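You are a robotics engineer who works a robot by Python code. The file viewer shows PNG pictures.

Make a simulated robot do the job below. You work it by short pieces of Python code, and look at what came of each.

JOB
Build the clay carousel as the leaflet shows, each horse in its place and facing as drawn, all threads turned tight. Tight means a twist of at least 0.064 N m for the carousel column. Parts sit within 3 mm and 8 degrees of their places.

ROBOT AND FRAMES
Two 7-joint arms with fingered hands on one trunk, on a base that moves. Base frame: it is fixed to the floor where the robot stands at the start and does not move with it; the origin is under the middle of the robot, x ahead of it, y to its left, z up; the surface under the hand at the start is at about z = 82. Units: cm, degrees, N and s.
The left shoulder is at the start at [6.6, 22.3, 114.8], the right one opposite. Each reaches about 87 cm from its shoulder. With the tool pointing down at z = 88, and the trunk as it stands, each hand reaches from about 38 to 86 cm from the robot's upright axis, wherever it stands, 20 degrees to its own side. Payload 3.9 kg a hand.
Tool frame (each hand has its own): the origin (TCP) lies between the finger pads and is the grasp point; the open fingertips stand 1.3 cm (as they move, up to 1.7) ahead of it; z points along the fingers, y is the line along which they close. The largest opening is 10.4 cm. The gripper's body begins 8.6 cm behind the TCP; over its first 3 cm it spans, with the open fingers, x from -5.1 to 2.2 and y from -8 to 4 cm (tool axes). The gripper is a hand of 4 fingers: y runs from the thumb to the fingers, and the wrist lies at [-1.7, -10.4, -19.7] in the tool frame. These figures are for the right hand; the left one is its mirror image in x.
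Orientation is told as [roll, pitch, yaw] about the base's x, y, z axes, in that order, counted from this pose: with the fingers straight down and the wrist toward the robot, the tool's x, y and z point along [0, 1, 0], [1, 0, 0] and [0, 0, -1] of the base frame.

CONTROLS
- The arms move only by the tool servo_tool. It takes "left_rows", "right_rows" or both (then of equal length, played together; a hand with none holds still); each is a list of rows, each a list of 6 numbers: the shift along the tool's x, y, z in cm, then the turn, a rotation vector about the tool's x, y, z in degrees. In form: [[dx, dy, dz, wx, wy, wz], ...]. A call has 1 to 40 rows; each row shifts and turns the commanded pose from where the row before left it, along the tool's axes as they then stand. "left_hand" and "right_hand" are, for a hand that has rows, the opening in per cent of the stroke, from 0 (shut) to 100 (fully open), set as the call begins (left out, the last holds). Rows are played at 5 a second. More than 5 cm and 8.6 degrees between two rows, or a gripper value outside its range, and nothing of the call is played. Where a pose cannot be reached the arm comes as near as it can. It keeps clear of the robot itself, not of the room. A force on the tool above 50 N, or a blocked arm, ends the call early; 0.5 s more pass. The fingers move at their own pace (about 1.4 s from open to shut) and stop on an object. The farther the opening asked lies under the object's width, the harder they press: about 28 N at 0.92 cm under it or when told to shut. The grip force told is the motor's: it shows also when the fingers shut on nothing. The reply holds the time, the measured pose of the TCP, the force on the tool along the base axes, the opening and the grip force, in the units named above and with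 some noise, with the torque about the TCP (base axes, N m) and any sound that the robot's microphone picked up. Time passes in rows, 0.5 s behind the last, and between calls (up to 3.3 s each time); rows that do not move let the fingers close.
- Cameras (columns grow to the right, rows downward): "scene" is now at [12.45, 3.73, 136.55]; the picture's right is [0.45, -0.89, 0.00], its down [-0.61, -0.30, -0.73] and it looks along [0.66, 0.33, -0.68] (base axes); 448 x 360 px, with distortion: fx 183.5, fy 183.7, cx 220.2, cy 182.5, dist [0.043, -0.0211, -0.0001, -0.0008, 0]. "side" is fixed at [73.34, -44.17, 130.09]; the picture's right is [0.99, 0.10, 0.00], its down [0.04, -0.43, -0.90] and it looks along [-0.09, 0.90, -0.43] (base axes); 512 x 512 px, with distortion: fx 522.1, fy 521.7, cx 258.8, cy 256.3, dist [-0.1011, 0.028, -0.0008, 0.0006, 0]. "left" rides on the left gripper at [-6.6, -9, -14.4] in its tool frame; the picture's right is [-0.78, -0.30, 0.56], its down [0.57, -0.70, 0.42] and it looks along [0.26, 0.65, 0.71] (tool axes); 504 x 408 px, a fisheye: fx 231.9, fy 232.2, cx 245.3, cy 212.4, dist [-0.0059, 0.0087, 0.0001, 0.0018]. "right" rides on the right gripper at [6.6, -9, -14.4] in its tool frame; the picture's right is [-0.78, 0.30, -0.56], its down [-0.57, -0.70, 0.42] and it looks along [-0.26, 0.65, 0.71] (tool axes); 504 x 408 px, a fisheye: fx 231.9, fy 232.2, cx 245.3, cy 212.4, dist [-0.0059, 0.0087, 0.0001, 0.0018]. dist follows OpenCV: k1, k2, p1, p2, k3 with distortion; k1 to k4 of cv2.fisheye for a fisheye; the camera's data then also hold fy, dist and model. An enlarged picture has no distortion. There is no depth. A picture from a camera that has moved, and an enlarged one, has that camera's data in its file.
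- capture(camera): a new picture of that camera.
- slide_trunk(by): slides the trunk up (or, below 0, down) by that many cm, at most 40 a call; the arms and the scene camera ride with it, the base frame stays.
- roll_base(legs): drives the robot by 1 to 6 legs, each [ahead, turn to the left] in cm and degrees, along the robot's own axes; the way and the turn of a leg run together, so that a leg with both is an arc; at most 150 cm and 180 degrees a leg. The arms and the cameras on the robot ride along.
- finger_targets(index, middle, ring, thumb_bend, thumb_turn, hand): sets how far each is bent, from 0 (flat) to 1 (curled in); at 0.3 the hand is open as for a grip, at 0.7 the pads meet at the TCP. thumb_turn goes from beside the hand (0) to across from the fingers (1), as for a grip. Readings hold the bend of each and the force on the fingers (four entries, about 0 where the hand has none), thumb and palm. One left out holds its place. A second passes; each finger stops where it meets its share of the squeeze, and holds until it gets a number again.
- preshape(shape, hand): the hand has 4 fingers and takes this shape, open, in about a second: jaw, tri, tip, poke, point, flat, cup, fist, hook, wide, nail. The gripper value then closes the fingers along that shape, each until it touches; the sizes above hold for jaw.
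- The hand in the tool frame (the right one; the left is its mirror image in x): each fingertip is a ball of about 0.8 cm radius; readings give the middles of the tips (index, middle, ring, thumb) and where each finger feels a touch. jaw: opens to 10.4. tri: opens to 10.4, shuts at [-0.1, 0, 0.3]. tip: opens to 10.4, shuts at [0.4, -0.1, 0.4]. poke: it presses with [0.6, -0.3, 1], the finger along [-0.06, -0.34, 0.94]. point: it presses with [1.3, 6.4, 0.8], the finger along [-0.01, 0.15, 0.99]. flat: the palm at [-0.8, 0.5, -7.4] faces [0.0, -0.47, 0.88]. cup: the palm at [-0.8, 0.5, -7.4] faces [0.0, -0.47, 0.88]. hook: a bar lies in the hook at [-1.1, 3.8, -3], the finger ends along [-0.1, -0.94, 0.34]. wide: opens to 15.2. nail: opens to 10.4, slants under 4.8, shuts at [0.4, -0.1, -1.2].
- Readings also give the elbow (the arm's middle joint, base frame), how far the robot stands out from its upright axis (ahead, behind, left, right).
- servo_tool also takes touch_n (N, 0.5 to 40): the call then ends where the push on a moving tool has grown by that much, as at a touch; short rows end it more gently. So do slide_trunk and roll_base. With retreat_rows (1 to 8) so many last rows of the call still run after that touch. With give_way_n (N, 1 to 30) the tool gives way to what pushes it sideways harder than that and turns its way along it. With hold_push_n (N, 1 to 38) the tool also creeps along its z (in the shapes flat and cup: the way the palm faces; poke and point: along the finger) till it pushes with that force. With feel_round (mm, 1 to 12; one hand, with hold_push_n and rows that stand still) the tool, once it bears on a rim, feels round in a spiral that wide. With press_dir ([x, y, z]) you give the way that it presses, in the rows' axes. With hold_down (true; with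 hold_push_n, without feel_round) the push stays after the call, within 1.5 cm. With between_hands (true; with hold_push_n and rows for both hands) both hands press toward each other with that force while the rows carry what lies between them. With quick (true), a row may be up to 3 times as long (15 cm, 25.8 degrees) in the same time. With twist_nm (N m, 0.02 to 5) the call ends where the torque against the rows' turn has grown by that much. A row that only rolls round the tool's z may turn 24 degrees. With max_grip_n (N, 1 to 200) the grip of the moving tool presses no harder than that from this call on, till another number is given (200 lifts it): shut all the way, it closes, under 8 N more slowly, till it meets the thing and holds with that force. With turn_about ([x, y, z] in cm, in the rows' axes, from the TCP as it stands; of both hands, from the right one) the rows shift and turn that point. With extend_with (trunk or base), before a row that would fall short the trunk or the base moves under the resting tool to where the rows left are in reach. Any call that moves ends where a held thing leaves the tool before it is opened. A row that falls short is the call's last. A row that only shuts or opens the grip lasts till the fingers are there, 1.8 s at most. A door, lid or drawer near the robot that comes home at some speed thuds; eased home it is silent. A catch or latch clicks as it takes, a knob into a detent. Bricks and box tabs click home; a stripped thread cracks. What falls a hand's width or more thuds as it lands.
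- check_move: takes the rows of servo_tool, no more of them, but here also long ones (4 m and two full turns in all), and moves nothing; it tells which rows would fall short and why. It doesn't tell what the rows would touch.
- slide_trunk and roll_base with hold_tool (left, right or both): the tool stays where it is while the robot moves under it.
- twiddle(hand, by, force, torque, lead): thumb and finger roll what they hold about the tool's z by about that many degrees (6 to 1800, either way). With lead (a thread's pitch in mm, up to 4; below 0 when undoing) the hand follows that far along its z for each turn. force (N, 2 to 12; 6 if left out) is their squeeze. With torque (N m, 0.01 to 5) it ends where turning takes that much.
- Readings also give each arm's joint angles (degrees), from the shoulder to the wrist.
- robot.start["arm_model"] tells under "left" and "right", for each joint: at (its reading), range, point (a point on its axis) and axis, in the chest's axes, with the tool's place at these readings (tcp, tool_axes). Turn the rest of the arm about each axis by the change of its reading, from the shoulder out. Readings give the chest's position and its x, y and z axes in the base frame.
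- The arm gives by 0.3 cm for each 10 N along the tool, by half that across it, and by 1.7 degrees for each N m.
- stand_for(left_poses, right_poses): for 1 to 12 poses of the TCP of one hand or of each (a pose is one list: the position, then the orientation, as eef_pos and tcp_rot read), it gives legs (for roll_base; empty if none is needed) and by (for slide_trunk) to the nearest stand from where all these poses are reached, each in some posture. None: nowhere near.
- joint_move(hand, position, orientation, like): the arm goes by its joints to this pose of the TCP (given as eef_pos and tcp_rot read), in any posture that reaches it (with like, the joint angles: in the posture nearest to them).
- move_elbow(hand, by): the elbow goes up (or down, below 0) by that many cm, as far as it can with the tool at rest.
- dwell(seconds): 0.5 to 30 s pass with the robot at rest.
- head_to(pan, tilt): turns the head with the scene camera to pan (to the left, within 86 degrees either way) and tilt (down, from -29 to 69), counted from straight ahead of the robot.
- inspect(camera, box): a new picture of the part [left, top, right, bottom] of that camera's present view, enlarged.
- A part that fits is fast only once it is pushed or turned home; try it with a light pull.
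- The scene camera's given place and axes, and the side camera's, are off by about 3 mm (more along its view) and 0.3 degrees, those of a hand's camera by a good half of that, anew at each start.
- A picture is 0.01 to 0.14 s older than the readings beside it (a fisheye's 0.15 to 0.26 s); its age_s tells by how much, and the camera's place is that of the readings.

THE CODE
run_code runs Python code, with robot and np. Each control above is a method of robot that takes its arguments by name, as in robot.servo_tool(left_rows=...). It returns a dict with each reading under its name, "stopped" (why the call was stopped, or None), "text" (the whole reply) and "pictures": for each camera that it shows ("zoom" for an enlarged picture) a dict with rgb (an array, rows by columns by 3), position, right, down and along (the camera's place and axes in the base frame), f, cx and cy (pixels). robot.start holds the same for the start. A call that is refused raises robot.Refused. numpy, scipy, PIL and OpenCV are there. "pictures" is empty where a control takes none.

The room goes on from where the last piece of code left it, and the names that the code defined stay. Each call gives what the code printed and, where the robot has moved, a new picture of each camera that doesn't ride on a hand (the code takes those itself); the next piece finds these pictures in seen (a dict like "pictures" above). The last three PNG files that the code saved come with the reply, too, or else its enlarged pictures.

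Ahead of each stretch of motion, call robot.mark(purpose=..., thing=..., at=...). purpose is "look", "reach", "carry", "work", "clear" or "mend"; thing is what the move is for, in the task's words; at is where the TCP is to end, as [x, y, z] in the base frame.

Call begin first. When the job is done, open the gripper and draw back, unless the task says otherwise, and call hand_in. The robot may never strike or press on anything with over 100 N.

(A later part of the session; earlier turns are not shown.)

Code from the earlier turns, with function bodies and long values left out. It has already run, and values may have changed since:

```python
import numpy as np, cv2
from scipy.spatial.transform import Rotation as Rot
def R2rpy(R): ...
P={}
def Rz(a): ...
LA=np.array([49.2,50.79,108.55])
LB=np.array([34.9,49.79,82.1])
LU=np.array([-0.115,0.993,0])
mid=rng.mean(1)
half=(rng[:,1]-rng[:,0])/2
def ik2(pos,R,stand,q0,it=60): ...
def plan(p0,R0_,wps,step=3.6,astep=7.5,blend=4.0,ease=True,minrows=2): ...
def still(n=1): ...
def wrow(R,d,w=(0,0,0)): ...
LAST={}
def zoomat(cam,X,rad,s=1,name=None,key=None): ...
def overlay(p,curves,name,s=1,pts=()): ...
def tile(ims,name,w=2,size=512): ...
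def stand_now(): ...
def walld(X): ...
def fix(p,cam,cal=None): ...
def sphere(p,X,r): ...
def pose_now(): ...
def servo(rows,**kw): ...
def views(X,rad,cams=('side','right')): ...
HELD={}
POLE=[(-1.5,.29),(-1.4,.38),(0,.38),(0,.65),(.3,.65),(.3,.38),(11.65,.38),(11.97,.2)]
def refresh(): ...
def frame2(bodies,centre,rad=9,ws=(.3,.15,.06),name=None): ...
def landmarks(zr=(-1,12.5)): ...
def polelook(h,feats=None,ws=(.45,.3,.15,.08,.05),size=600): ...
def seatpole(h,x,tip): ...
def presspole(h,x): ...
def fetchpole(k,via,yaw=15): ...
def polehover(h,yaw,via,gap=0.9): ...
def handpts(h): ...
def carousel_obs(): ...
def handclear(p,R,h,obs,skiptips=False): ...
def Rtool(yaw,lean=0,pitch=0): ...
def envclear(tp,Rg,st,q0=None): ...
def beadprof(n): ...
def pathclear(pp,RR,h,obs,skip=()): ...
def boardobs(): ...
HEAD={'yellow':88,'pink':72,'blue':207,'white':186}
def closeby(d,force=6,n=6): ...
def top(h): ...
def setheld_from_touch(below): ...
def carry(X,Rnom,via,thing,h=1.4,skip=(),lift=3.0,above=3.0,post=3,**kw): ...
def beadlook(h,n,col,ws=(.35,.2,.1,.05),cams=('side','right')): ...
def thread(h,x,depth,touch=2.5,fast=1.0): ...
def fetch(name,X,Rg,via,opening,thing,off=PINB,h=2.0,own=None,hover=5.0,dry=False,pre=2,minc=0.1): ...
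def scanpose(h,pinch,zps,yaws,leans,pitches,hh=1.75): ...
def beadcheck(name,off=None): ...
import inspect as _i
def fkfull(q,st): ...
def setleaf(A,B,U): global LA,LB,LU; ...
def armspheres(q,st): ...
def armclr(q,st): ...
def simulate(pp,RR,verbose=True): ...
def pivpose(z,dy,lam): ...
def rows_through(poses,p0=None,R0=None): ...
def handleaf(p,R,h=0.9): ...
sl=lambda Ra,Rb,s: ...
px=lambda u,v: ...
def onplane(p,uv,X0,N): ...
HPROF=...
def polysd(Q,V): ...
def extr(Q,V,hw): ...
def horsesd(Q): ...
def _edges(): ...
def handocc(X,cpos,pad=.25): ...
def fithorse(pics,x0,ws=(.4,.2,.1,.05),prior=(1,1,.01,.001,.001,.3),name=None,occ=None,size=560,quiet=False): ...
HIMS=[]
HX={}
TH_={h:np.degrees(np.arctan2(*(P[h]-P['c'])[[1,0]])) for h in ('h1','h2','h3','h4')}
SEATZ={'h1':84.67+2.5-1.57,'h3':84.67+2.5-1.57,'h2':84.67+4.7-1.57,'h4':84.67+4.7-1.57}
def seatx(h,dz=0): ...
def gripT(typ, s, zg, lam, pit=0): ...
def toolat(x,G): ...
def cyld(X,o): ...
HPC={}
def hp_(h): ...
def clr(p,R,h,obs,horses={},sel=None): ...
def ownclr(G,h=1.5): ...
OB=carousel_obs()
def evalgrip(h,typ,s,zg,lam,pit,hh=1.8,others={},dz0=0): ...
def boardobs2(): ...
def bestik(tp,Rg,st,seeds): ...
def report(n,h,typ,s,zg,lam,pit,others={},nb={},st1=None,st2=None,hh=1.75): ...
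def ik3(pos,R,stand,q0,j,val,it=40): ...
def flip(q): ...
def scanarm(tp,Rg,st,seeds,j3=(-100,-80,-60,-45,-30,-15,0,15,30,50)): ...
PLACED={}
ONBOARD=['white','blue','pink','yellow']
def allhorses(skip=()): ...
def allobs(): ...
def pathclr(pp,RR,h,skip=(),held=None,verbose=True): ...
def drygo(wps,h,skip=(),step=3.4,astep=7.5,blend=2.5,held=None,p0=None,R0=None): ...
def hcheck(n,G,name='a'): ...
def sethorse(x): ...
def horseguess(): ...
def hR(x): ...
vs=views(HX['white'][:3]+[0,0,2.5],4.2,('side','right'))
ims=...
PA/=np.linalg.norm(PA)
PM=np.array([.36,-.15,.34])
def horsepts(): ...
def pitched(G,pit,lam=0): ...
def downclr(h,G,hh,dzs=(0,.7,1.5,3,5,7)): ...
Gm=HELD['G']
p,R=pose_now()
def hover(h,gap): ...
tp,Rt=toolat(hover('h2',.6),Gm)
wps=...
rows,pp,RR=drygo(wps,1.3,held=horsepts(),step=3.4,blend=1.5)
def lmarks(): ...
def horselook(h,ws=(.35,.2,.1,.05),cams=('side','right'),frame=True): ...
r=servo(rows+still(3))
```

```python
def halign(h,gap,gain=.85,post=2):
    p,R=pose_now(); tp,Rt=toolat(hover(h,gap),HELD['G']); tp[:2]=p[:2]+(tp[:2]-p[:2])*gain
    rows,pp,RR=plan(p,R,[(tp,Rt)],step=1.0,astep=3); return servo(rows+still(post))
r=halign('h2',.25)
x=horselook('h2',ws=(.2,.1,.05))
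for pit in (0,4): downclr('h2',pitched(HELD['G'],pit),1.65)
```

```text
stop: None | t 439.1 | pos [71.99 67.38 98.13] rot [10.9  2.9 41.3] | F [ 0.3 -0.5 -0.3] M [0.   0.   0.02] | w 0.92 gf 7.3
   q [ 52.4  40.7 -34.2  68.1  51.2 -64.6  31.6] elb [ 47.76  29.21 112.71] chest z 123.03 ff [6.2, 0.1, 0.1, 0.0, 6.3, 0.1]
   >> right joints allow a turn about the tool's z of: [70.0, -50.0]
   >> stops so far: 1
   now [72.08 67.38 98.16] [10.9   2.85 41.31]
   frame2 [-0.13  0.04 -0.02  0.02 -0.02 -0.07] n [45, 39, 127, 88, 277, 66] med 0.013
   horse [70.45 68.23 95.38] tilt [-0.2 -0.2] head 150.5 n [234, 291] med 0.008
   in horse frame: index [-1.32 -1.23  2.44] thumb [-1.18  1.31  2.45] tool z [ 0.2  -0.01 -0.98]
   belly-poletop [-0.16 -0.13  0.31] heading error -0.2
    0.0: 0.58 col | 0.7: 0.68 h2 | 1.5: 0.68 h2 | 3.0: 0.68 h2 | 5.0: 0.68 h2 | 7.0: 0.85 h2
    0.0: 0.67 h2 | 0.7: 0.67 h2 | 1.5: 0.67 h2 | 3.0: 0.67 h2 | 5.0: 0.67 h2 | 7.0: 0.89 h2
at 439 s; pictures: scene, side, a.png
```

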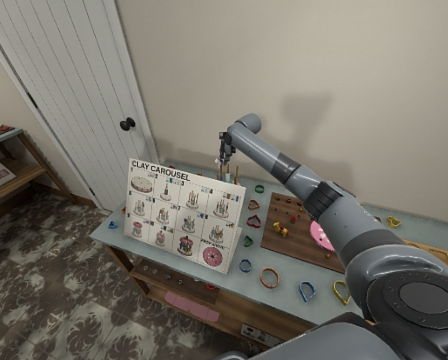

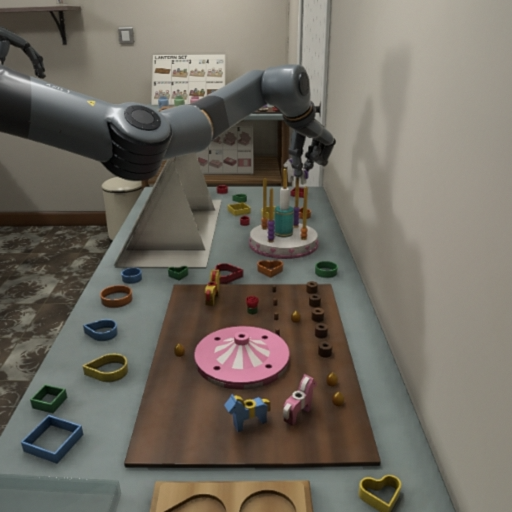

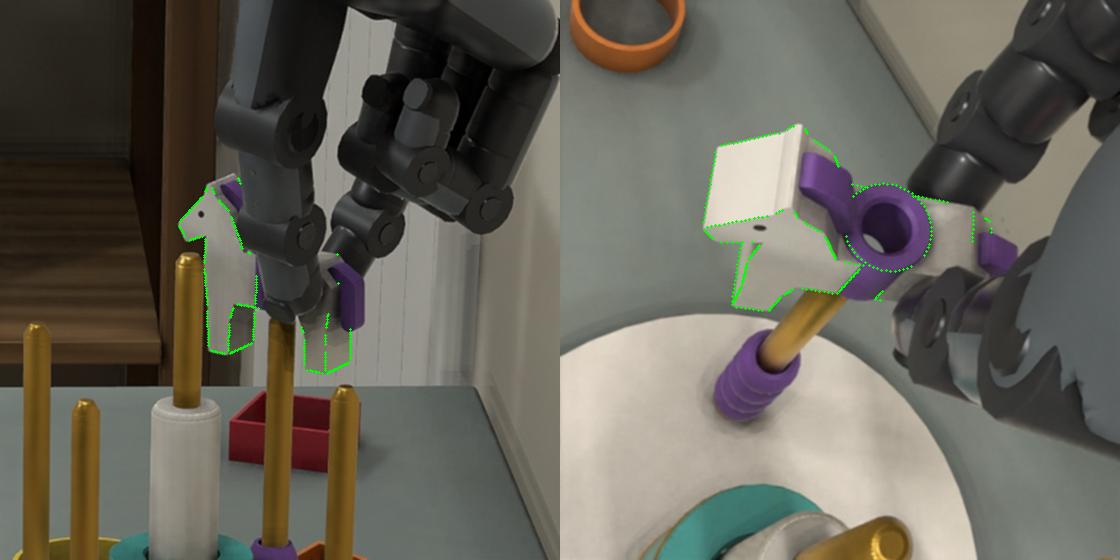

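```python
def hthread(h,x,dz_end=.15,gain=.75,pit=0,lam=0,touch=2.5,grip=None,dry=False):
    p,R=pose_now(); b=x[:3]+hR(x)@[0,0,1.57]; d=top(h)-b; gap=-d[2]; p1=p+[d[0]*gain,d[1]*gain,-min(.2,gap*.5)]
    poses=[(p1,R)]; z1=p[2]-gap-1.2; n=int(np.ceil((p1[2]-z1)/.3)); poses+=[(np.r_[p1[:2],p1[2]+(z1-p1[2])*(i+1)/n],R) for i in range(n)]
    rest=top(h)[2]-1.2-(SEATZ[h]+1.57+dz_end); n=int(np.ceil(rest/.8)); Rh=hR(x); G=HELD['G']; pb=poses[-1][0]
    for i in range(n):
        s=(i+1)/n; f=min(1,max(0,(s*rest-.5)/3.0)); Gp=pitched(G,pit*f,lam*f)
        poses.append((pb+Rh@(Gp[0]-G[0])-[0,0,rest*s],Rh@Gp[1]))
    pp=[p]+[a_ for a_,_ in poses]; RR=[R]+[b_ for _,b_ in poses]; pathclr(pp,RR,1.3); cl=simulate(pp,RR)
    rows=rows_through(poses,p,R); t=robot.check_move(right_rows=rows)['text']; assert 'every row is in reach' in t,t
    if dry: return
    assert cl>1.2
    robot.mark(purpose='carry',thing=HELD['name'],at=list(map(float,pp[-1])))
    kw={} if grip is None else dict(max_grip_n=grip,right_hand=0)
    r=servo(rows+still(2),touch_n=touch,**kw); print('   tips',r['right_fingertips'],r.get('right_touch'))
    if r['stopped'] is None and (pit or lam):
        Gp=pitched(G,pit,lam); HELD['Rh']=Gp[1].T; HELD['th']=-Gp[1].T@Gp[0]
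    return r
r=hthread('h2',x)
x=horselook('h2',ws=(.25,.15,.08)); print(x[2]-SEATZ['h2'])
```

```text
hand clearance {'h2': 0.53, 'beadh2': 0.67, 'col': 0.68} held {}
   sim: leaflet arm 4.1 (fore) hand 18.1 wall 4.5 margin 51 [ 50.  37. -37.  61.  49. -56.  29.] elb [ 46.  30. 111.]
stop: stopped in row 5 (right hand): the force on the tool changed by as much as was asked; the commanded pose now lies on the row's line, as far along as the tool got | t 440.6 | pos [72.08 67.42 97.46] rot [10.9  2.9 41.3] | F [ 0.5 -0.2  0.4] M [ 0.    0.01 -0.02] | w 0.88 gf 6.7
   q [ 52.2  40.1 -34.4  67.4  50.9 -63.9  31.4] elb [ 47.73  29.17 112.63] chest z 123.02 ff [6.7, 0.0, 0.1, 0.1, 6.4, 0.0]
   >> right joints allow a turn about the tool's z of: [70.0, -40.0]
   >> stops so far: 1
   >> stopped in row 5 (right hand): the force on the tool changed by as much as was asked; the commanded pose now lies on the row's line, as far along as the tool got
   now [72.12 67.49 97.49] [10.92  2.89 41.33]
   tips [[0.76, 0.96, 0.4], [-1.12, -0.26, -5.8], [-3.04, -0.38, -6.33], [0.0, -1.4, 0.37]] [[0.63, 0.5, 0.41], None, None, [0.23, -0.86, 0.3]]
   frame2 [-0.11  0.1   0.01  0.02  0.11 -0.04] n [45, 38, 130, 92, 276, 68] med 0.013
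   horse [70.54 68.33 94.65] tilt [-1.4  1. ] head 149.5 n [236, 302] med 0.012
   in horse frame: index [-1.34 -1.22  2.47] thumb [-1.32  1.26  2.47] tool z [ 0.22 -0.01 -0.97]
   belly-poletop [-0.1  -0.   -0.43] heading error -1.2
6.8514178917908595
at 441 s; pictures: scene, side, a.png
```

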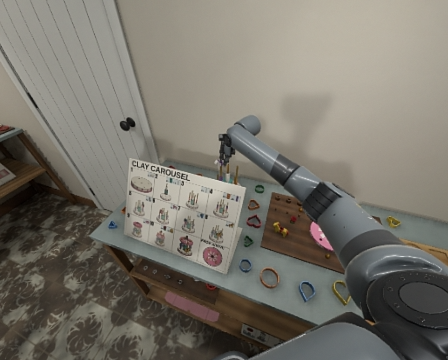

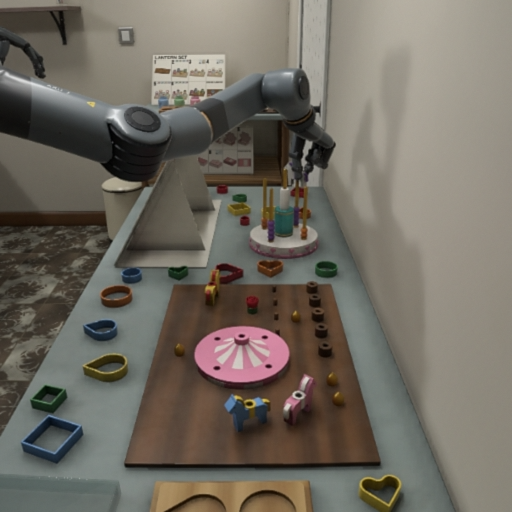

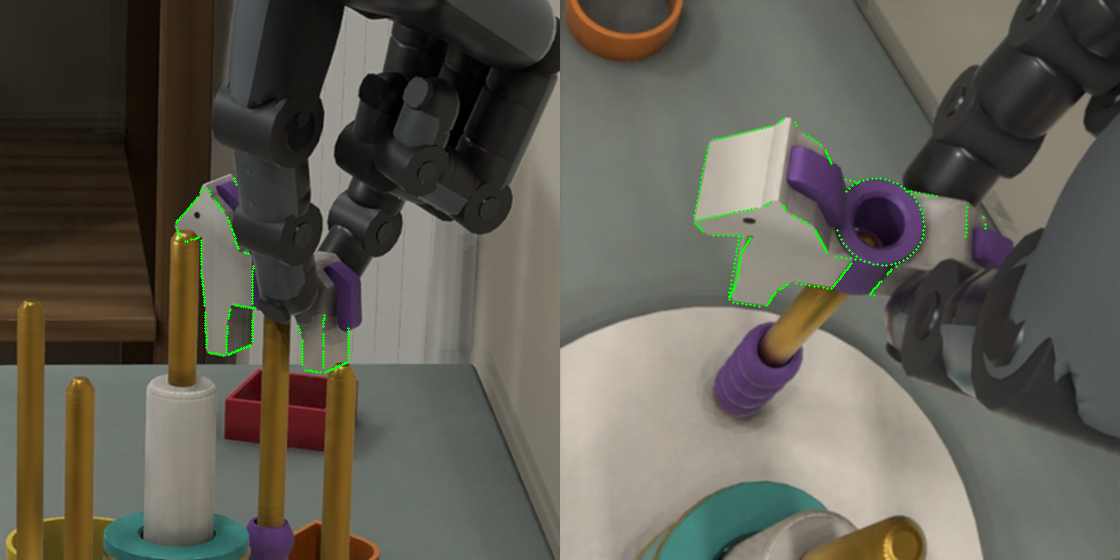

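```python
src=_i.getsource(hthread).replace('-min(.2,gap*.5)]','-np.clip(gap*.5,.05,.2)]').replace("n=int(np.ceil((p1[2]-z1)/.3))","n=max(1,int(np.ceil((p1[2]-z1)/.3)))")
exec(src); HTHREAD_SRC=src
r=hthread('h2',x,touch=3)
x=horselook('h2',ws=(.25,.15,.08)); print(x[2]-SEATZ['h2'])
```

```text
hand clearance {'h2': 0.53, 'col': 0.7, 'beadh2': 0.71} held {}
   sim: leaflet arm 4.1 (fore) hand 18.1 wall 4.5 margin 51 [ 50.  36. -37.  61.  49. -56.  29.] elb [ 46.  30. 111.]
stop: None | t 444.4 | pos [72.18 67.47 90.71] rot [10.9  2.9 41.3] | F [0.4 0.5 0.1] M [-0.01 -0.01  0.02] | w 0.87 gf 6.5
   q [ 49.5  36.2 -36.2  60.9  48.9 -56.3  29.2] elb [ 46.36  30.22 110.5 ] chest z 123.03 ff [6.7, 0.0, 0.0, 0.1, 6.5, 0.0]
   >> right joints allow a turn about the tool's z of: [60.0, -40.0]
   >> stops so far: 1
   now [72.18 67.54 90.74] [10.93  2.92 41.35]
   tips [[0.76, 0.96, 0.4], [-1.12, -0.26, -5.8], [-3.04, -0.38, -6.33], [0.0, -1.4, 0.37]] [[0.59, 0.49, 0.43], None, None, [0.22, -0.78, 0.4]]
   frame2 [-0.01  0.12  0.01  0.03  0.16 -0.03] n [45, 51, 120, 108, 211, 59] med 0.017
   horse [70.63 68.36 87.94] tilt [0.1 0.1] head 149.0 n [186, 291] med 0.013
   in horse frame: index [-1.29 -1.21  2.48] thumb [-1.29  1.27  2.48] tool z [ 0.19 -0.01 -0.98]
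   belly-poletop [ 0.03  0.01 -7.14] heading error -1.6
0.13957054544719938
at 444 s; pictures: scene, side, a.png
```

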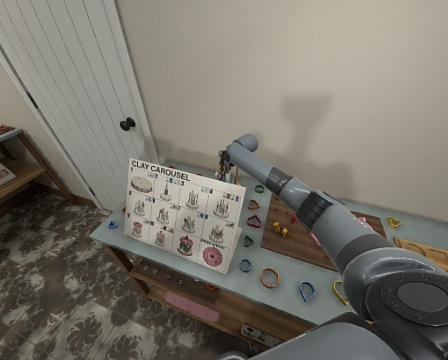

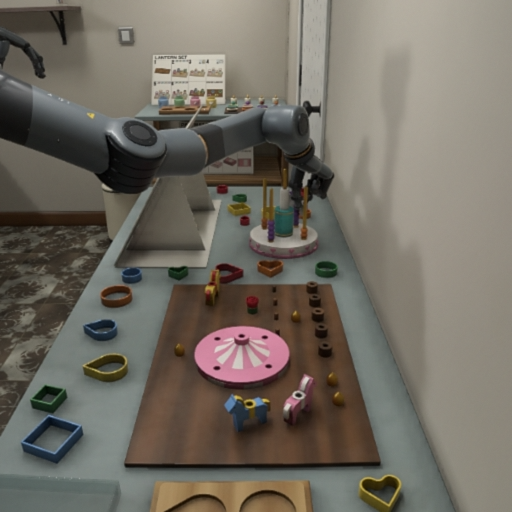

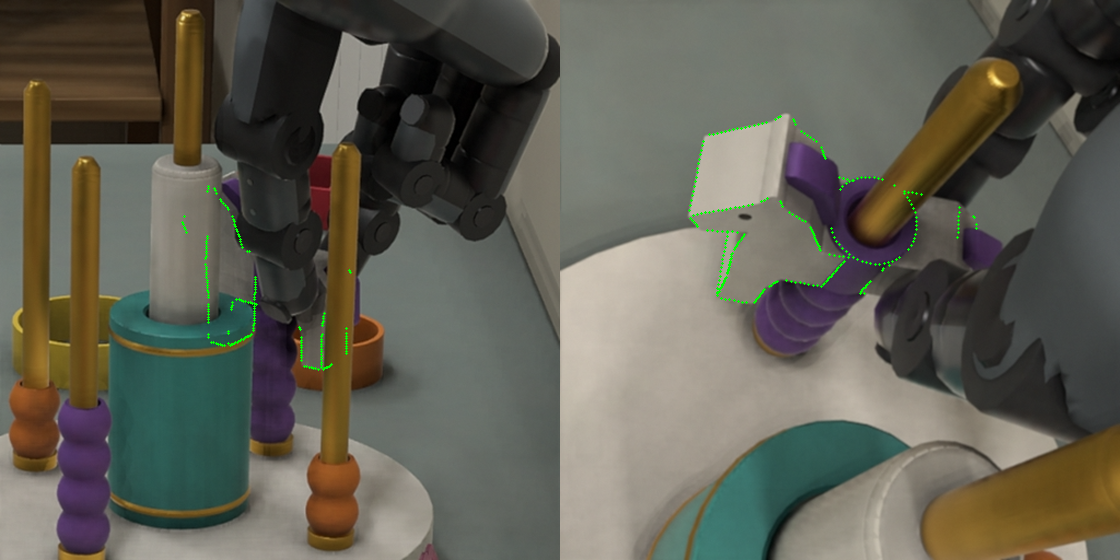

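```python
p,R=pose_now(); robot.mark(purpose='clear',thing='white horse',at=list(map(float,p+[0,0,10])))
r=servo(still(3),right_hand=19); print(r['right_fingertips'],r.get('right_touch'))
def seatlook(h,n,cams=('side','right'),x0=None,frame=True):
    if frame: frame2(lmarks(),P['c']+[0,0,7],11)
    g=seatx(h) if x0 is None else x0
    def occ(X,c):
        D=c-X; D/=np.linalg.norm(D,axis=1)[:,None]; o=np.zeros(len(X),bool)
        for s in np.arange(.3,14,.25):
            Y=X+D*s
            for k,v in OB.items(): o|=cyld(Y,v)<.08
            for k,xx in PLACED.items():
                if k!=n: o|=horsesd((Y-xx[:3])@hR(xx))<.08
        return o
    x=fithorse(views(g[:3]+[0,0,2],4.5,cams),g,ws=(.3,.15,.08,.05),prior=(.1,.1,.3,.03,.03,.2),name='a',occ=occ)
    print('  ',n,'off seat',(x[:3]-seatx(h)[:3]).round(2),'heading error %.1f'%((np.degrees(x[5])-TH_[h]-90+180)%360-180)); return x
x=seatlook('h2','white'); PLACED['white']=x
```

```text
stop: None | t 446.0 | pos [72.18 67.47 90.72] rot [10.9  2.9 41.3] | F [-0.5  0.1  0.1] M [ 0.05 -0.01  0.  ] | w 1.75 gf 0.0
   q [ 49.5  36.2 -36.2  60.9  49.  -56.3  29.2] elb [ 46.36  30.22 110.5 ] chest z 123.03 ff [0.0, 0.1, 0.1, 0.0, 0.1, 0.1]
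   >> right joints allow a turn about the tool's z of: [60.0, -40.0]
   >> stops so far: 1
   now [72.18 67.54 90.74] [10.93  2.92 41.35]
[[0.85, 1.67, 0.43], [-1.06, -0.34, -4.6], [-3.0, -0.68, -5.5], [-0.09, -1.87, 0.33]] None
   frame2 [-0.01  0.13  0.    0.05  0.17 -0.02] n [46, 45, 120, 105, 206, 54] med 0.018
   horse [70.61 68.37 87.93] tilt [0.  0.1] head 147.9 n [65, 305] med 0.009
   white off seat [0.01 0.01 0.13] heading error -2.8
at 446 s; pictures: scene, side, a.png
```

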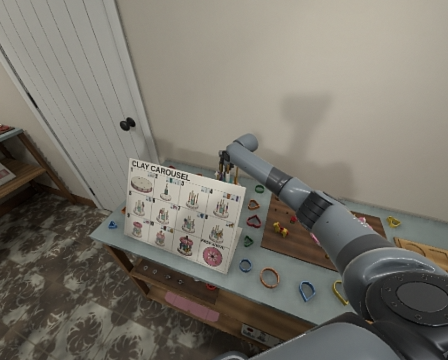

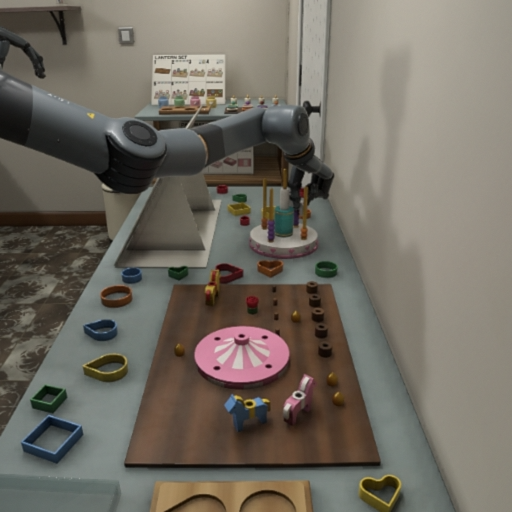

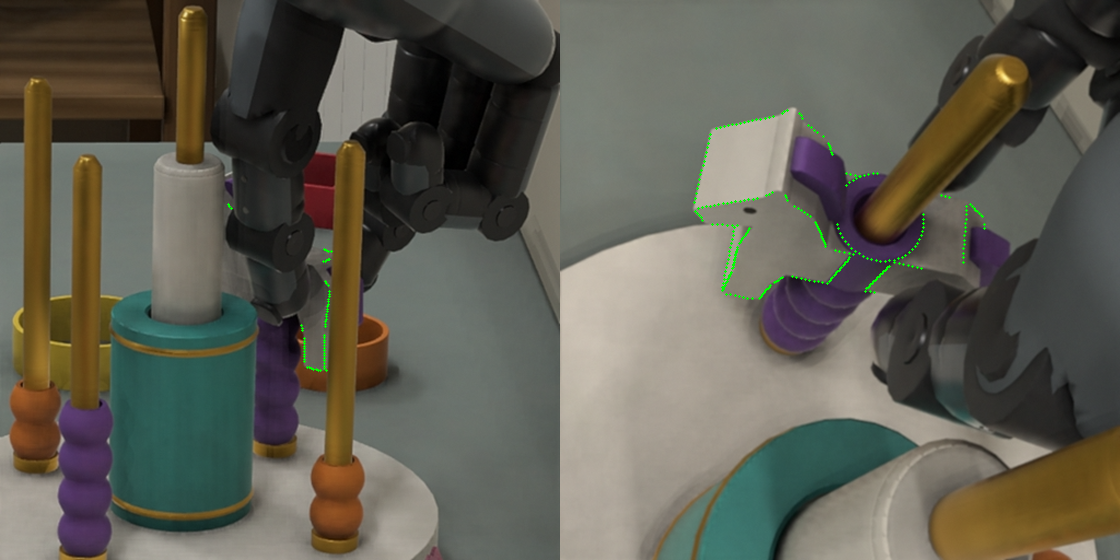

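```python
p,R=pose_now(); H=hp_(1.77); X=p+H[:,:3]@R.T
v=views(p+[0,0,3],6,('side',))[0]; v2=views(p+[0,0,3],7,('scene',))[0]
idx=[0,6,13,20,21,27,34,41,42,48,55,62,63,69,76,83]
tips=[p+R@np.array(t) for t in LAST['r']['right_fingertips']]
tile([overlay(vv,[sphere(vv,X[i],H[i,3]) for i in idx],None) for vv in (v,v2)]+[overlay(vv,[sphere(vv,t,.8) for t in tips],None) for vv in (v,v2)],'a',size=760,w=2); print(LAST['r']['right_bend'])
```

```text
[0.62, 0.93, 0.95, 0.63, 1.0]
at 446 s; pictures: a.png
```

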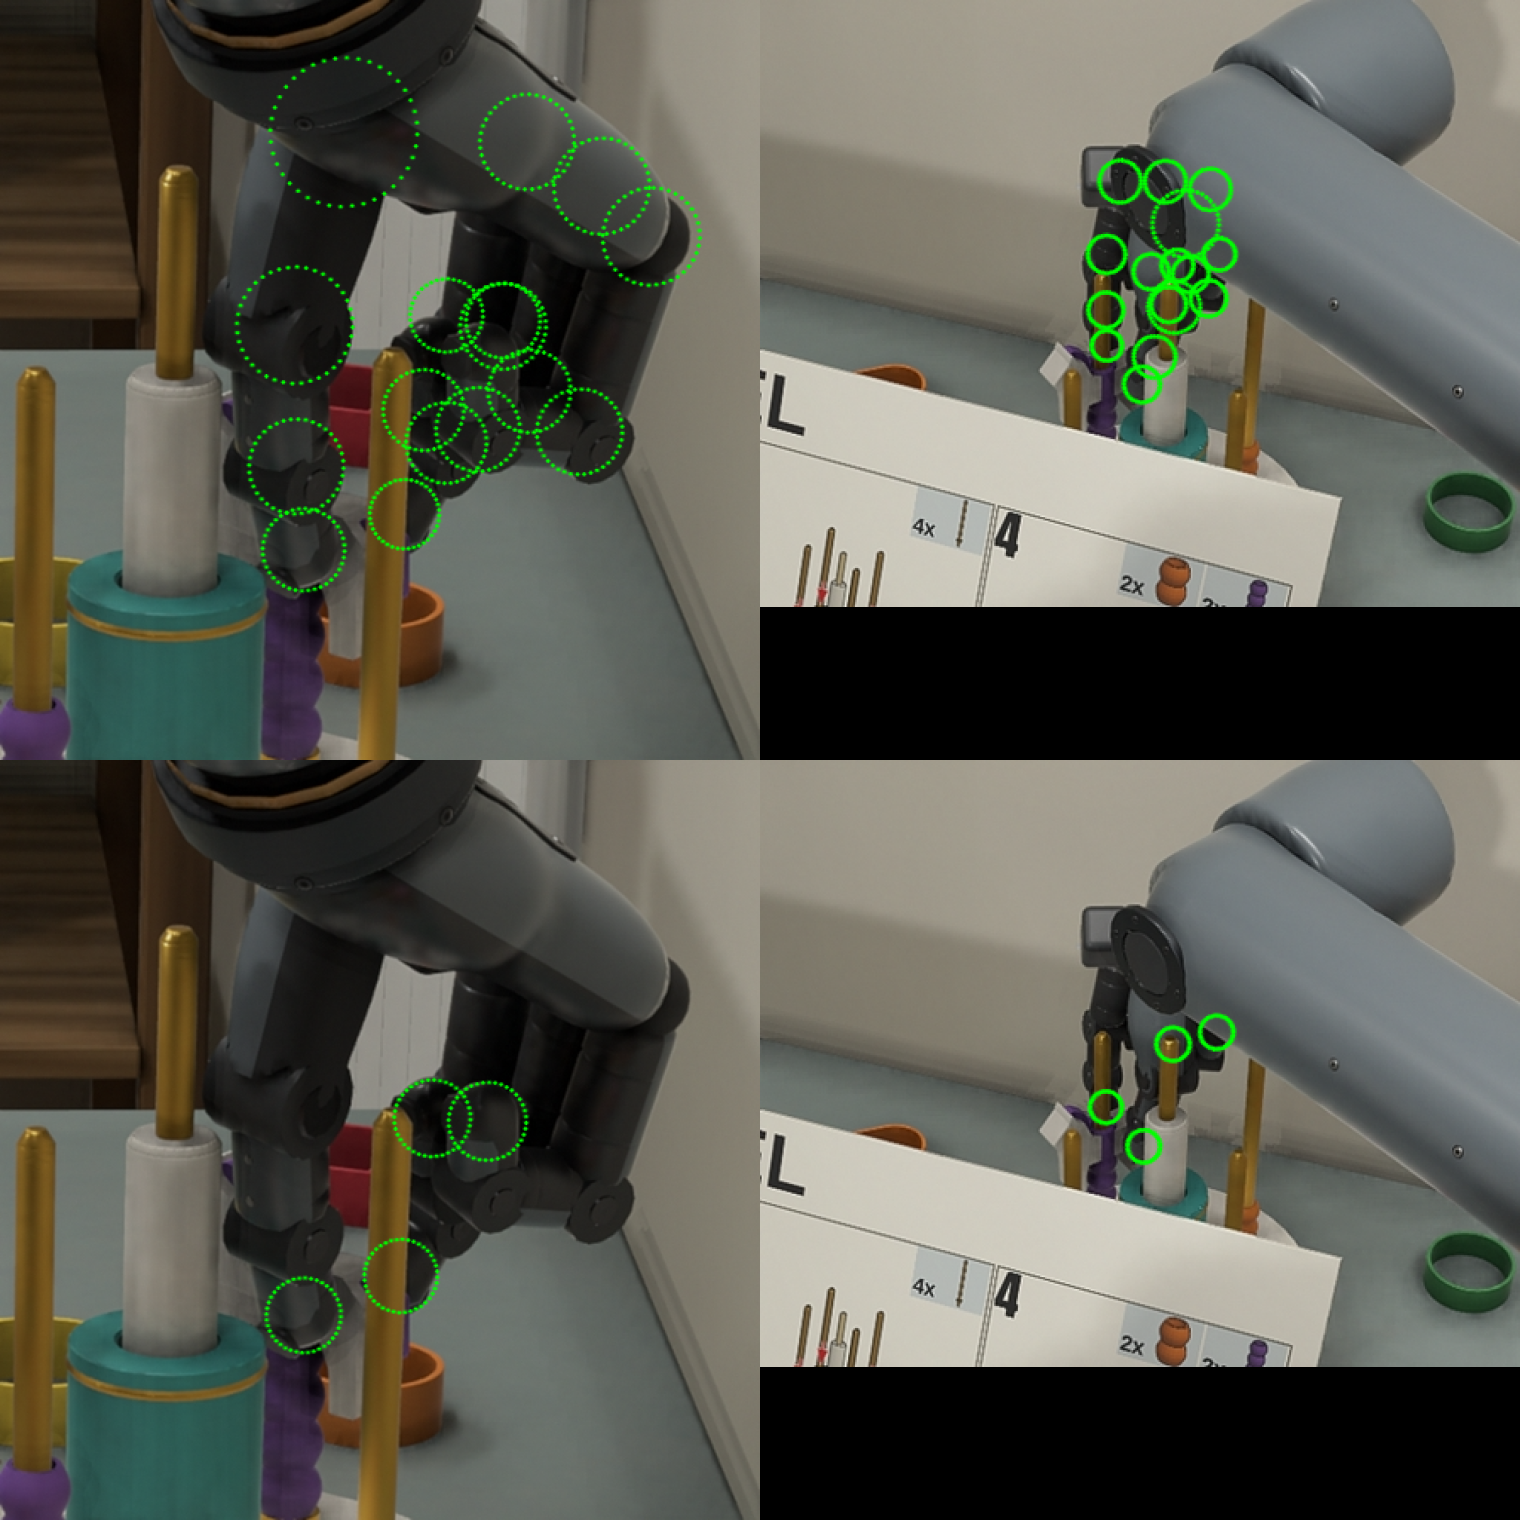

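```python
def hp_(h):
    k=round(h,2)
    if k not in HPC:
        H=handpts(k).copy()
        if k>1.45:
            for a0 in (49,70):
                H[a0:a0+7,2]+=np.linspace(.1,.7,7); H[a0+7:a0+14,2]+=np.linspace(.7,.9,7); H[a0:a0+7,1]+=np.linspace(.3,.2,7)
        H[[6,7],3]+=.15; H[[13,14],3]+=.15
        HPC[k]=H
    return HPC[k]
HPC.clear()
SEATZ={k:v+.08 for k,v in SEATZ.items()}
def evalG(h,G,dz0,hh=1.72):
    w={}; obs={k:v for k,v in allobs().items() if k in OB or k.startswith('bead')}
    for dz in (dz0,dz0+1.2,dz0+3,dz0+5):
        for k,v in clr(*toolat(seatx(h,dz),G),hh,obs,dict(PLACED)).items(): w[k]=min(w.get(k,9),v)
    k=min(w,key=w.get); return round(float(w[k]),2),k
for dz0 in (0,.8,1.6):
    res=[]
    for s,zg in ((-1.4,2.5),(-1.6,2.5)):
        for lam in (8,12,16,20,25):
            for pit in (5,10,15,20):
                res.append((*evalG('h1',gripT('T',s,zg,lam,pit),dz0),s,lam,pit))
    res.sort(reverse=True); print(dz0,res[:8])
```

```text
0 [(0.76, 'white', -1.6, 16, 20), (0.74, 'drum', -1.6, 12, 20), (0.71, 'h1', -1.4, 16, 20), (0.62, 'white', -1.6, 20, 20), (0.61, 'white', -1.4, 20, 20), (0.58, 'h1', -1.4, 12, 20), (0.54, 'white', -1.6, 16, 15), (0.5, 'drum', -1.6, 12, 15)]
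0.8 [(0.74, 'h1', -1.6, 12, 20), (0.68, 'white', -1.6, 16, 20), (0.67, 'white', -1.4, 16, 20), (0.66, 'h1', -1.6, 8, 15), (0.58, 'h1', -1.4, 12, 20), (0.57, 'white', -1.6, 20, 20), (0.56, 'white', -1.4, 20, 20), (0.55, 'white', -1.6, 12, 15)]
1.6 [(0.85, 'h1', -1.6, 16, 20), (0.81, 'drum', -1.6, 12, 15), (0.79, 'drum', -1.6, 8, 15), (0.77, 'white', -1.6, 20, 20), (0.75, 'white', -1.6, 16, 15), (0.74, 'white', -1.4, 16, 15), (0.74, 'h1', -1.6, 12, 20), (0.74, 'drum', -1.4, 12, 15)]
at 446 s; pictures: none, as the robot has not moved
```

```python
def simpath(q,st,pp,RR,tag=''):
    cl=(99,''); cw=99; mm=99; em=0
    for p,R in zip(pp,RR):
        q,e,pts=ik2(p,R,st,q,8); c=armclr(q,st); em=max(em,e)
        if c[0]<cl[0]: cl=(c[0],c[1])
        hand=np.array([p+R@np.array(v) for v in ((-1.7,-6,-14),(-1,0,-10),(0,0,-3))]); cw=min(cw,c[2],min(walld(h_)[0] for h_ in hand)-4.5); mm=min(mm,(half-np.abs(q-mid)).min())
    print('  ',tag,'leaf %.1f %s wall %.1f margin %.0f err %.2f'%(*cl,cw,mm,em),q.round().astype(int),'elb',pts[3].round()); return q
Gk=gripT('T',-1.5,2.35,14,0); tk,Rk=toolat(HX['pink'],Gk); print(tk,R2rpy(Rk),{k:round(float(v),2) for k,v in sorted(clr(tk,Rk,2.1,boardobs2(),allhorses()).items(),key=lambda o:o[1])[:4]})
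p,R=pose_now(); out=np.array([np.cos(np.radians(TH_['h2'])),np.sin(np.radians(TH_['h2'])),0])
p1=p+out*.08+[0,0,2.2]; p2=p+out*.1+[0,0,8.5]
wps=[(p2,R),(np.array([75,58,102.]),R),(np.array([73,20,97.]),sl(R,Rk,.85)),(tk+[0,0,6],Rk),(tk+[0,0,2.1],Rk)]
rows,pp,RR=plan(p1,R,wps,3.4,7.5,2.0); pathclr(pp,RR,1.77); st=stand_now()
q=simpath(np.array(LAST['r']['right_joint angles']),st,pp,RR,'to pink'); qk=q.copy()
def turned(p,R,st,deg):
    c=np.array([0.04,33.14,0]); Rr=Rz(deg); s2=c+Rr@(np.array([st[0],st[1],0])-c); return c+Rr@(p-c),Rr@R,(s2[0],s2[1],st[2]+deg,st[3])
th,Rh_=toolat(hover('h1',.6),Gk); print(th,R2rpy(Rh_))
def Rpath(Ra,Rb,s,turn):
    # blend with a given total yaw turn
    Rb0=Rz(-turn)@Rb; return Rz(turn*s)@sl(Ra,Rb0,s)
for deg in (20,26,32):
    pl=tk+[-2,0,15]; _,pp,RR=plan(tk,Rk,[(pl,Rk)]); q=qk
    for a_,b_ in zip(pp,RR): q,_,_=ik2(a_,b_,st,q,8)
    pa,Ra,st2=turned(pl,Rk,st,deg); turn=(TH_['h1']+90-HEAD['pink'])-deg; print(deg,pa,turn,armclr(q,st2))
    wps=[(pa*.6+np.array([66,52,104])*.4,Rpath(Ra,Rh_,.33,turn)),(np.array([66,52,104.]),Rpath(Ra,Rh_,.66,turn)),(th+[0,0,5.5],Rh_),(th,Rh_)]
    _,pp,RR=plan(pa,Ra,wps,3.4,7.5,2.0); q=simpath(q,st2,pp,RR,'carry %d rows'%len(pp))
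    t2,R2=toolat(seatx('h1',2.5),Gk); t3,R3=toolat(seatx('h1'),pitched(Gk,17)); _,pp,RR=plan(th,Rh_,[(t2,R2),(t3,R3)],1,3); q=simpath(q,st2,pp,RR,'down')
```

```text
[71.99  6.44 85.5 ] [ 14.04   2.11 -52.77] {'pink': 0.43, 'blue': 0.51, 'board': 1.55, 'roof': 4.87}
   hand clearance {'h2': 0.71, 'pink': 0.79, 'pin': 0.87} held {}
   to pink leaf 4.5 fore wall 3.0 margin 29 err 0.00 [-32  52  20 104  21 -72  99] elb [ 28.  -2. 108.]
[64.49 68.1  98.26] [ 14.04   2.11 132.41]
20 [ 74.9   31.97 100.5 ] 165.17590949912977 (np.float64(15.277583298458149), 'cap', np.float64(15.367471381613154))
   carry 27 rows leaf 4.0 elbow wall 2.8 margin 12 err 0.00 [  53   55  -25   47   97 -100  -65] elb [ 50.  41. 117.]
   down leaf 1.7 elbow wall 2.8 margin 15 err 0.00 [ 47  52 -33  55  84 -88 -61] elb [ 49.  40. 114.]
26 [ 74.61  39.81 100.5 ] 159.17590949912977 (np.float64(10.687628471845978), 'cap', np.float64(15.567112268301958))
   carry 26 rows leaf 4.5 elbow wall 2.8 margin 14 err 0.00 [ 42  64 -18  56 101 -99 -63] elb [ 51.  40. 117.]
   down leaf 2.4 elbow wall 2.8 margin 16 err 0.00 [ 36  60 -27  63  86 -87 -59] elb [ 50.  39. 113.]
32 [ 73.51  47.56 100.5 ] 153.17590949912977 (np.float64(7.302188471209), 'cap', np.float64(16.228246396744105))
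   carry 25 rows leaf 5.3 elbow wall 2.8 margin 15 err 0.00 [ 29  72 -10  61 106 -98 -62] elb [ 52.  39. 117.]
   down leaf 3.2 elbow wall 2.8 margin 17 err 0.00 [ 24  68 -19  69  91 -85 -58] elb [ 51.  39. 114.]
at 446 s; pictures: none, as the robot has not moved
```

```python
p,R=pose_now()
rows1=[wrow(R,out*.08+[0,0,.5]),wrow(R,[0,0,.8]),wrow(R,[0,0,1.2])]; p1=p+out*.08+[0,0,2.5]
wps=[(p2,R),(np.array([73.8,58,102.]),R),(np.array([73,20,97.]),sl(R,Rk,.85)),(tk+[0,0,7],Rk),(tk+[0,0,2.2],Rk)]
rows,pp,RR=plan(p1,R,wps,3.4,7.5,2.0); pathclr(pp,RR,1.77); print(simulate(pp,RR),len(rows))
# split where the hand is clear of the carousel
k=next(i for i,a_ in enumerate(pp) if a_[1]<60)
print(k,robot.check_move(right_rows=rows1+rows)['text'].split('\n')[0])
robot.mark(purpose='clear',thing='white horse',at=list(map(float,p2)))
ka=next(i for i,a_ in enumerate(pp) if a_[2]>98.5)
r=servo(rows1+rows[:ka])
x=seatlook('h2','white'); PLACED['white']=x
```

```text
hand clearance {'h2': 0.71, 'pin': 0.87, 'pink': 0.88} held {}
   sim: leaflet arm 4.6 (fore) hand 18.2 wall 4.0 margin 29 [-32.  51.  21. 104.  21. -72.  99.] elb [ 28.  -2. 108.]
4.002311072444293 24
5 every row is in reach
stop: None | t 447.8 | pos [72.39 66.27 99.42] rot [10.9  2.9 41.3] | F [-0.1 -1.  -0.3] M [0.   0.03 0.  ] | w 1.8 gf 0.1
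   q [ 51.5  41.9 -31.7  70.4  51.3 -66.8  30.9] elb [ 47.76  28.3  112.73] chest z 123.03 ff [0.0, 0.0, 0.0, 0.0, 0.1, 0.0]
   >> right joints allow a turn about the tool's z of: [70.0, -50.0]
   >> stops so far: 1
   now [72.38 66.26 99.37] [10.89  2.9  41.26]
   frame2 [ 0.03  0.03 -0.21  0.16  0.14 -0.02] n [55, 50, 110, 67, 261, 58] med 0.013
   horse [70.59 68.4  87.94] tilt [0.3 0.1] head 147.9 n [228, 384] med 0.011
   white off seat [-0.01  0.04  0.06] heading error -2.8
at 448 s; pictures: scene, side, a.png
```

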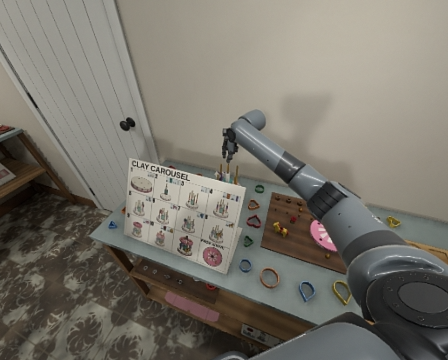

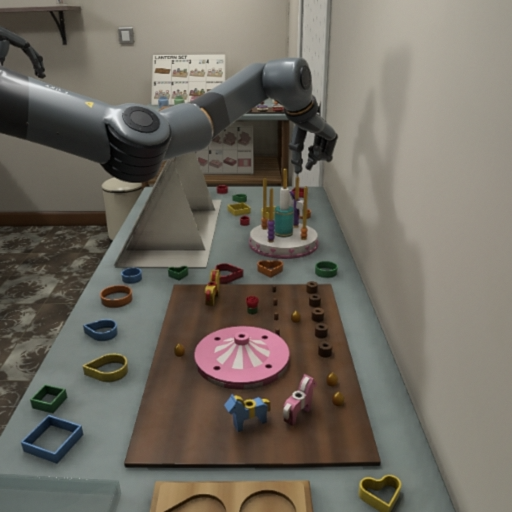

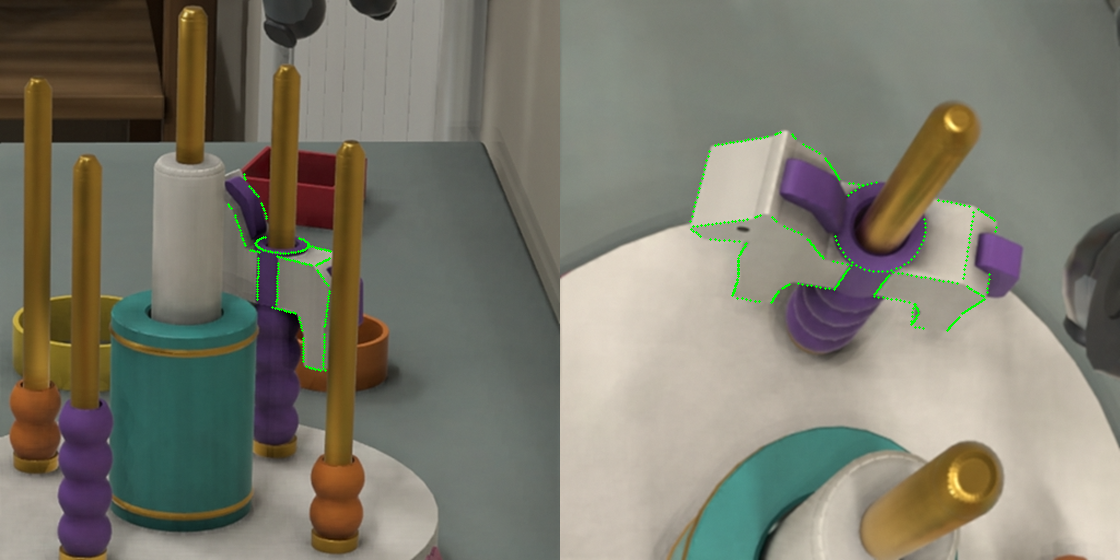

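```python
def leafpt(a_,b_): return LA+LU*a_+(LB-LA)*b_
ims=[]
for a_,b_ in ((36.3,.56),(26,.56),(15.8,.56),(5.5,.56),(36.3,.85),(15.8,.85)):
    ims.append(zoomat('scene',leafpt(a_,b_),5.2)['rgb'])
tile(ims,'a',size=540,w=3)
```

```text
at 448 s; pictures: a.png
```

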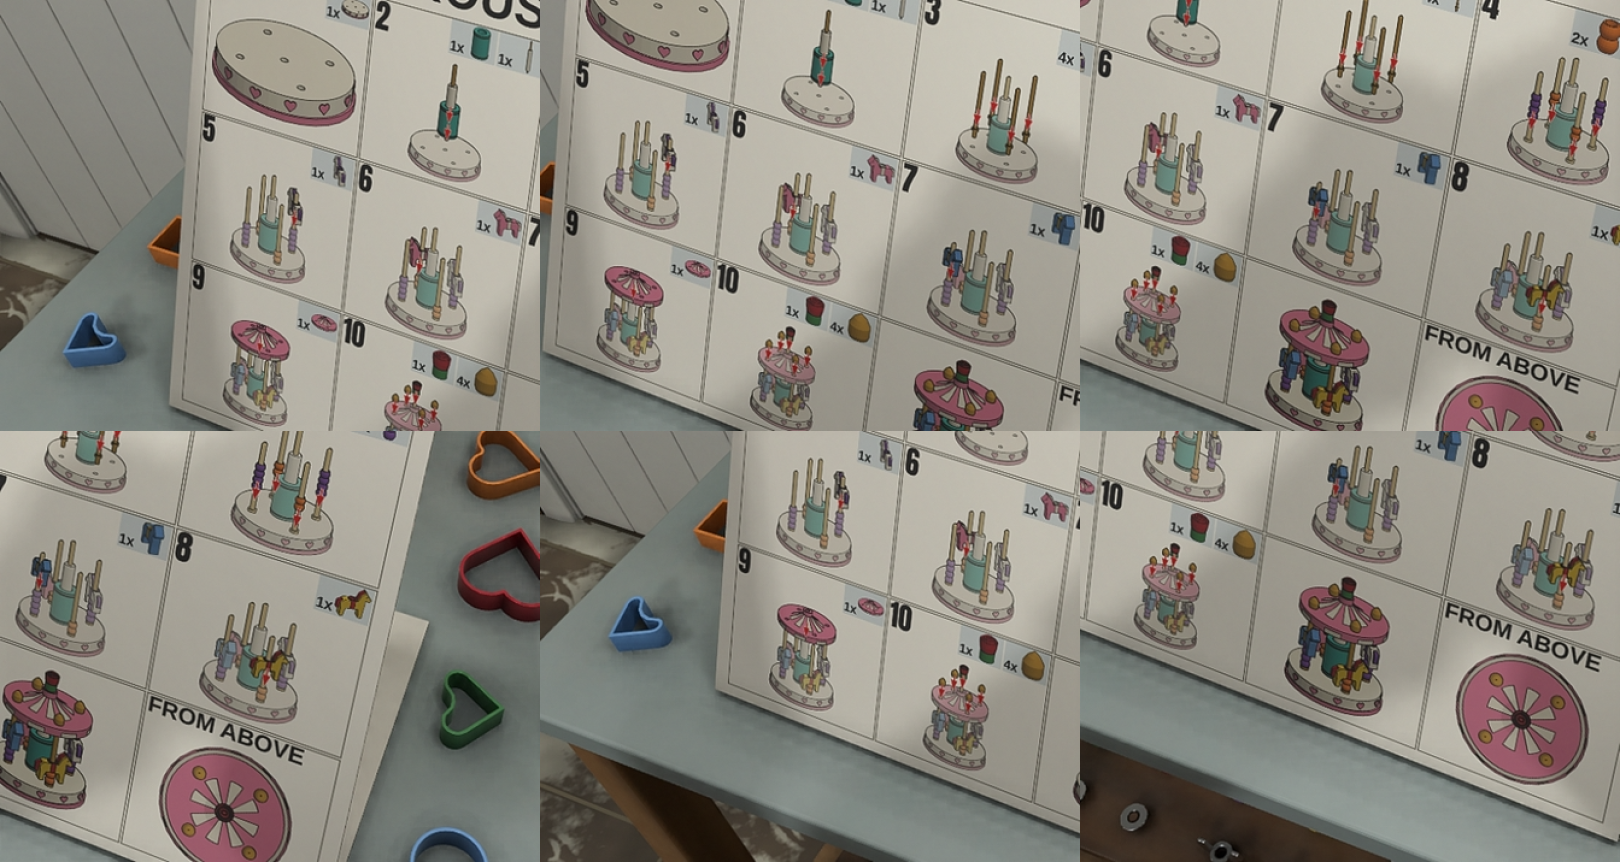

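```python
rows,pp,RR=drygo(wps[1:],1.95,blend=2.0)
robot.mark(purpose='reach',thing='pink horse',at=list(map(float,tk)))
r=servo(rows+still(2),right_hand=23)
d,xk=hcheck('pink',Gk)
print({k:round(float(v),2) for k,v in clr(tk,Rk,1.92,{},allhorses()).items()})
```

```text
hand clearance {'pink': 0.98, 'pin': 1.54, 'blue': 1.57} held {}
   sim: leaflet arm 7.5 (fore) hand 18.3 wall 4.0 margin 29 [-31.  50.  21. 104.  20. -73.  98.] elb [ 28.  -2. 108.]
   22 rows; every row is in reach
stop: None | t 452.6 | pos [72.02  6.53 87.85] rot [ 13.8   2.  -52.8] | F [0.  0.3 0.3] M [ 0.01 -0.01 -0.03] | w 2.1 gf 0.1
   q [-31.   50.8  20.8 103.6  20.4 -72.7  98. ] elb [ 28.63  -1.98 107.67] chest z 123.17 ff [0.0, 0.0, 0.1, 0.0, 0.0, 0.1]
   >> right joints allow a turn about the tool's z of: [100.0, -180.0]
   >> stops so far: 1
   now [72.01  6.5  87.88] [ 13.74   2.   -52.75]
   horse [73.12  7.9  82.91] tilt [ 0.  -0.3] head 55.5 n [315] med 0.007
   horse [73.1   8.06 82.91] tilt [-0. -0.] head 55.2 n [156] med 0.008
   to go [ 0.03 -0.22 -2.42] turn [ 0.6 -0.2 -0. ] | by side [-0.02 -0.06 -2.39]
{'blue': 0.53, 'pink': 0.26}
at 453 s; pictures: scene, side, a.png
```

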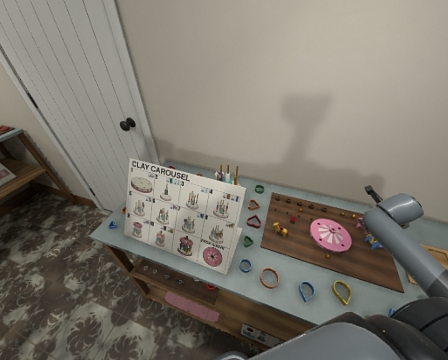

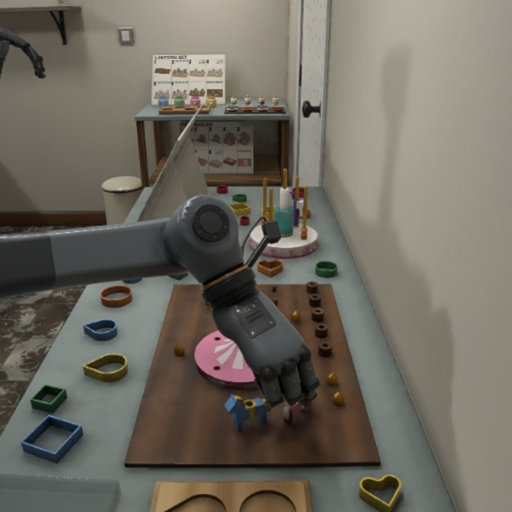

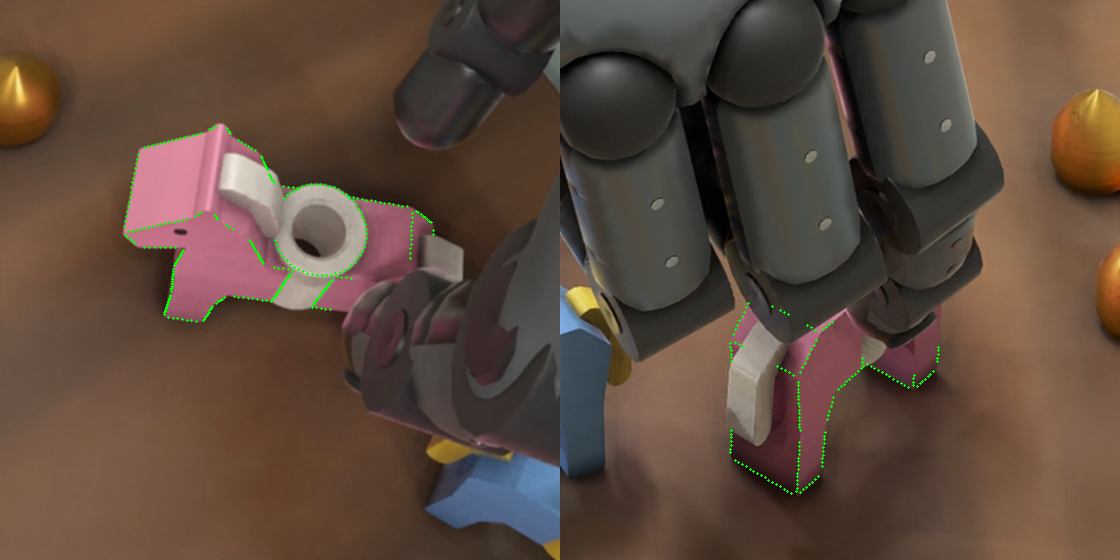

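```python
def hgrip(n,dd,force=7):
    p,R=pose_now(); dd=np.array(dd,float)
    r=servo([wrow(R,[dd[0]*.9,dd[1]*.9,dd[2]*.3]),wrow(R,[0,0,dd[2]*.4]),wrow(R,[0,0,dd[2]*.3])],touch_n=4)
    if r['stopped']: return
    r=servo(still(6),right_hand=0,max_grip_n=force); print('   tips',r['right_fingertips'],r.get('right_touch'))
    q=zoomat('right',HX[n][:3]+[0,0,2.5],4.2); x0=HX[n].copy(); x0[:2]+=LASTFIT[:2]-HX[n][:2]
    x=fithorse([fix(q,'right')],x0,ws=(.35,.25,.15,.08,.05),prior=(.5,.5,.003,.1,.1,.2)); i1=HIMS[0]; sethorse(x)
    HELD['name']=n+' horse'; ONBOARD.remove(n)
    tile([i1,zoomat('side',HX[n][:3]+[0,0,2.5],7)['rgb']],'a',size=560,w=2)
LASTFIT=xk
hgrip('pink',[.02,-.17,-2.38])
```

```text
stop: None | t 453.9 | pos [72.12  6.39 85.57] rot [ 13.7   2.1 -52.7] | F [ 0.6 -0.4 -0.4] M [-0.01  0.   -0.02] | w 2.1 gf 0.1
   q [-29.9  49.4  18.4 100.7  18.3 -69.9  98.4] elb [ 28.29  -1.3  107.02] chest z 123.17 ff [0.0, 0.0, 0.0, 0.0, 0.0, 0.1]
   >> right joints allow a turn about the tool's z of: [110.0, -160.0]
   >> stops so far: 1
   now [72.07  6.34 85.53] [ 13.76   2.06 -52.72]
stop: None | t 455.9 | pos [72.12  6.4  85.61] rot [ 13.8   2.  -52.7] | F [-0.3  0.2 -0.1] M [0.   0.01 0.  ] | w 0.88 gf 6.6
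   q [-29.9  49.4  18.5 100.7  18.4 -69.9  98.5] elb [ 28.29  -1.3  107.02] chest z 123.17 ff [6.4, 0.0, 0.0, 0.0, 6.5, 0.0]
   >> right joints allow a turn about the tool's z of: [110.0, -160.0]
   >> stops so far: 1
   now [72.06  6.35 85.56] [ 13.83   2.   -52.73]
   tips [[0.79, 1.01, 0.32], [-1.07, -0.37, -5.64], [-3.0, -0.51, -6.33], [-0.09, -1.45, 0.24]] [[0.64, 0.51, 0.45], None, None, [0.17, -0.83, 0.26]]
   horse [72.96  7.85 82.91] tilt [-0.9  1.1] head 60.7 n [289] med 0.001
   in horse frame: index [-1.4  -1.27  2.45] thumb [-1.22  1.34  2.47] tool z [ 0.24 -0.04 -0.97]
at 456 s; pictures: scene, side, a.png
```

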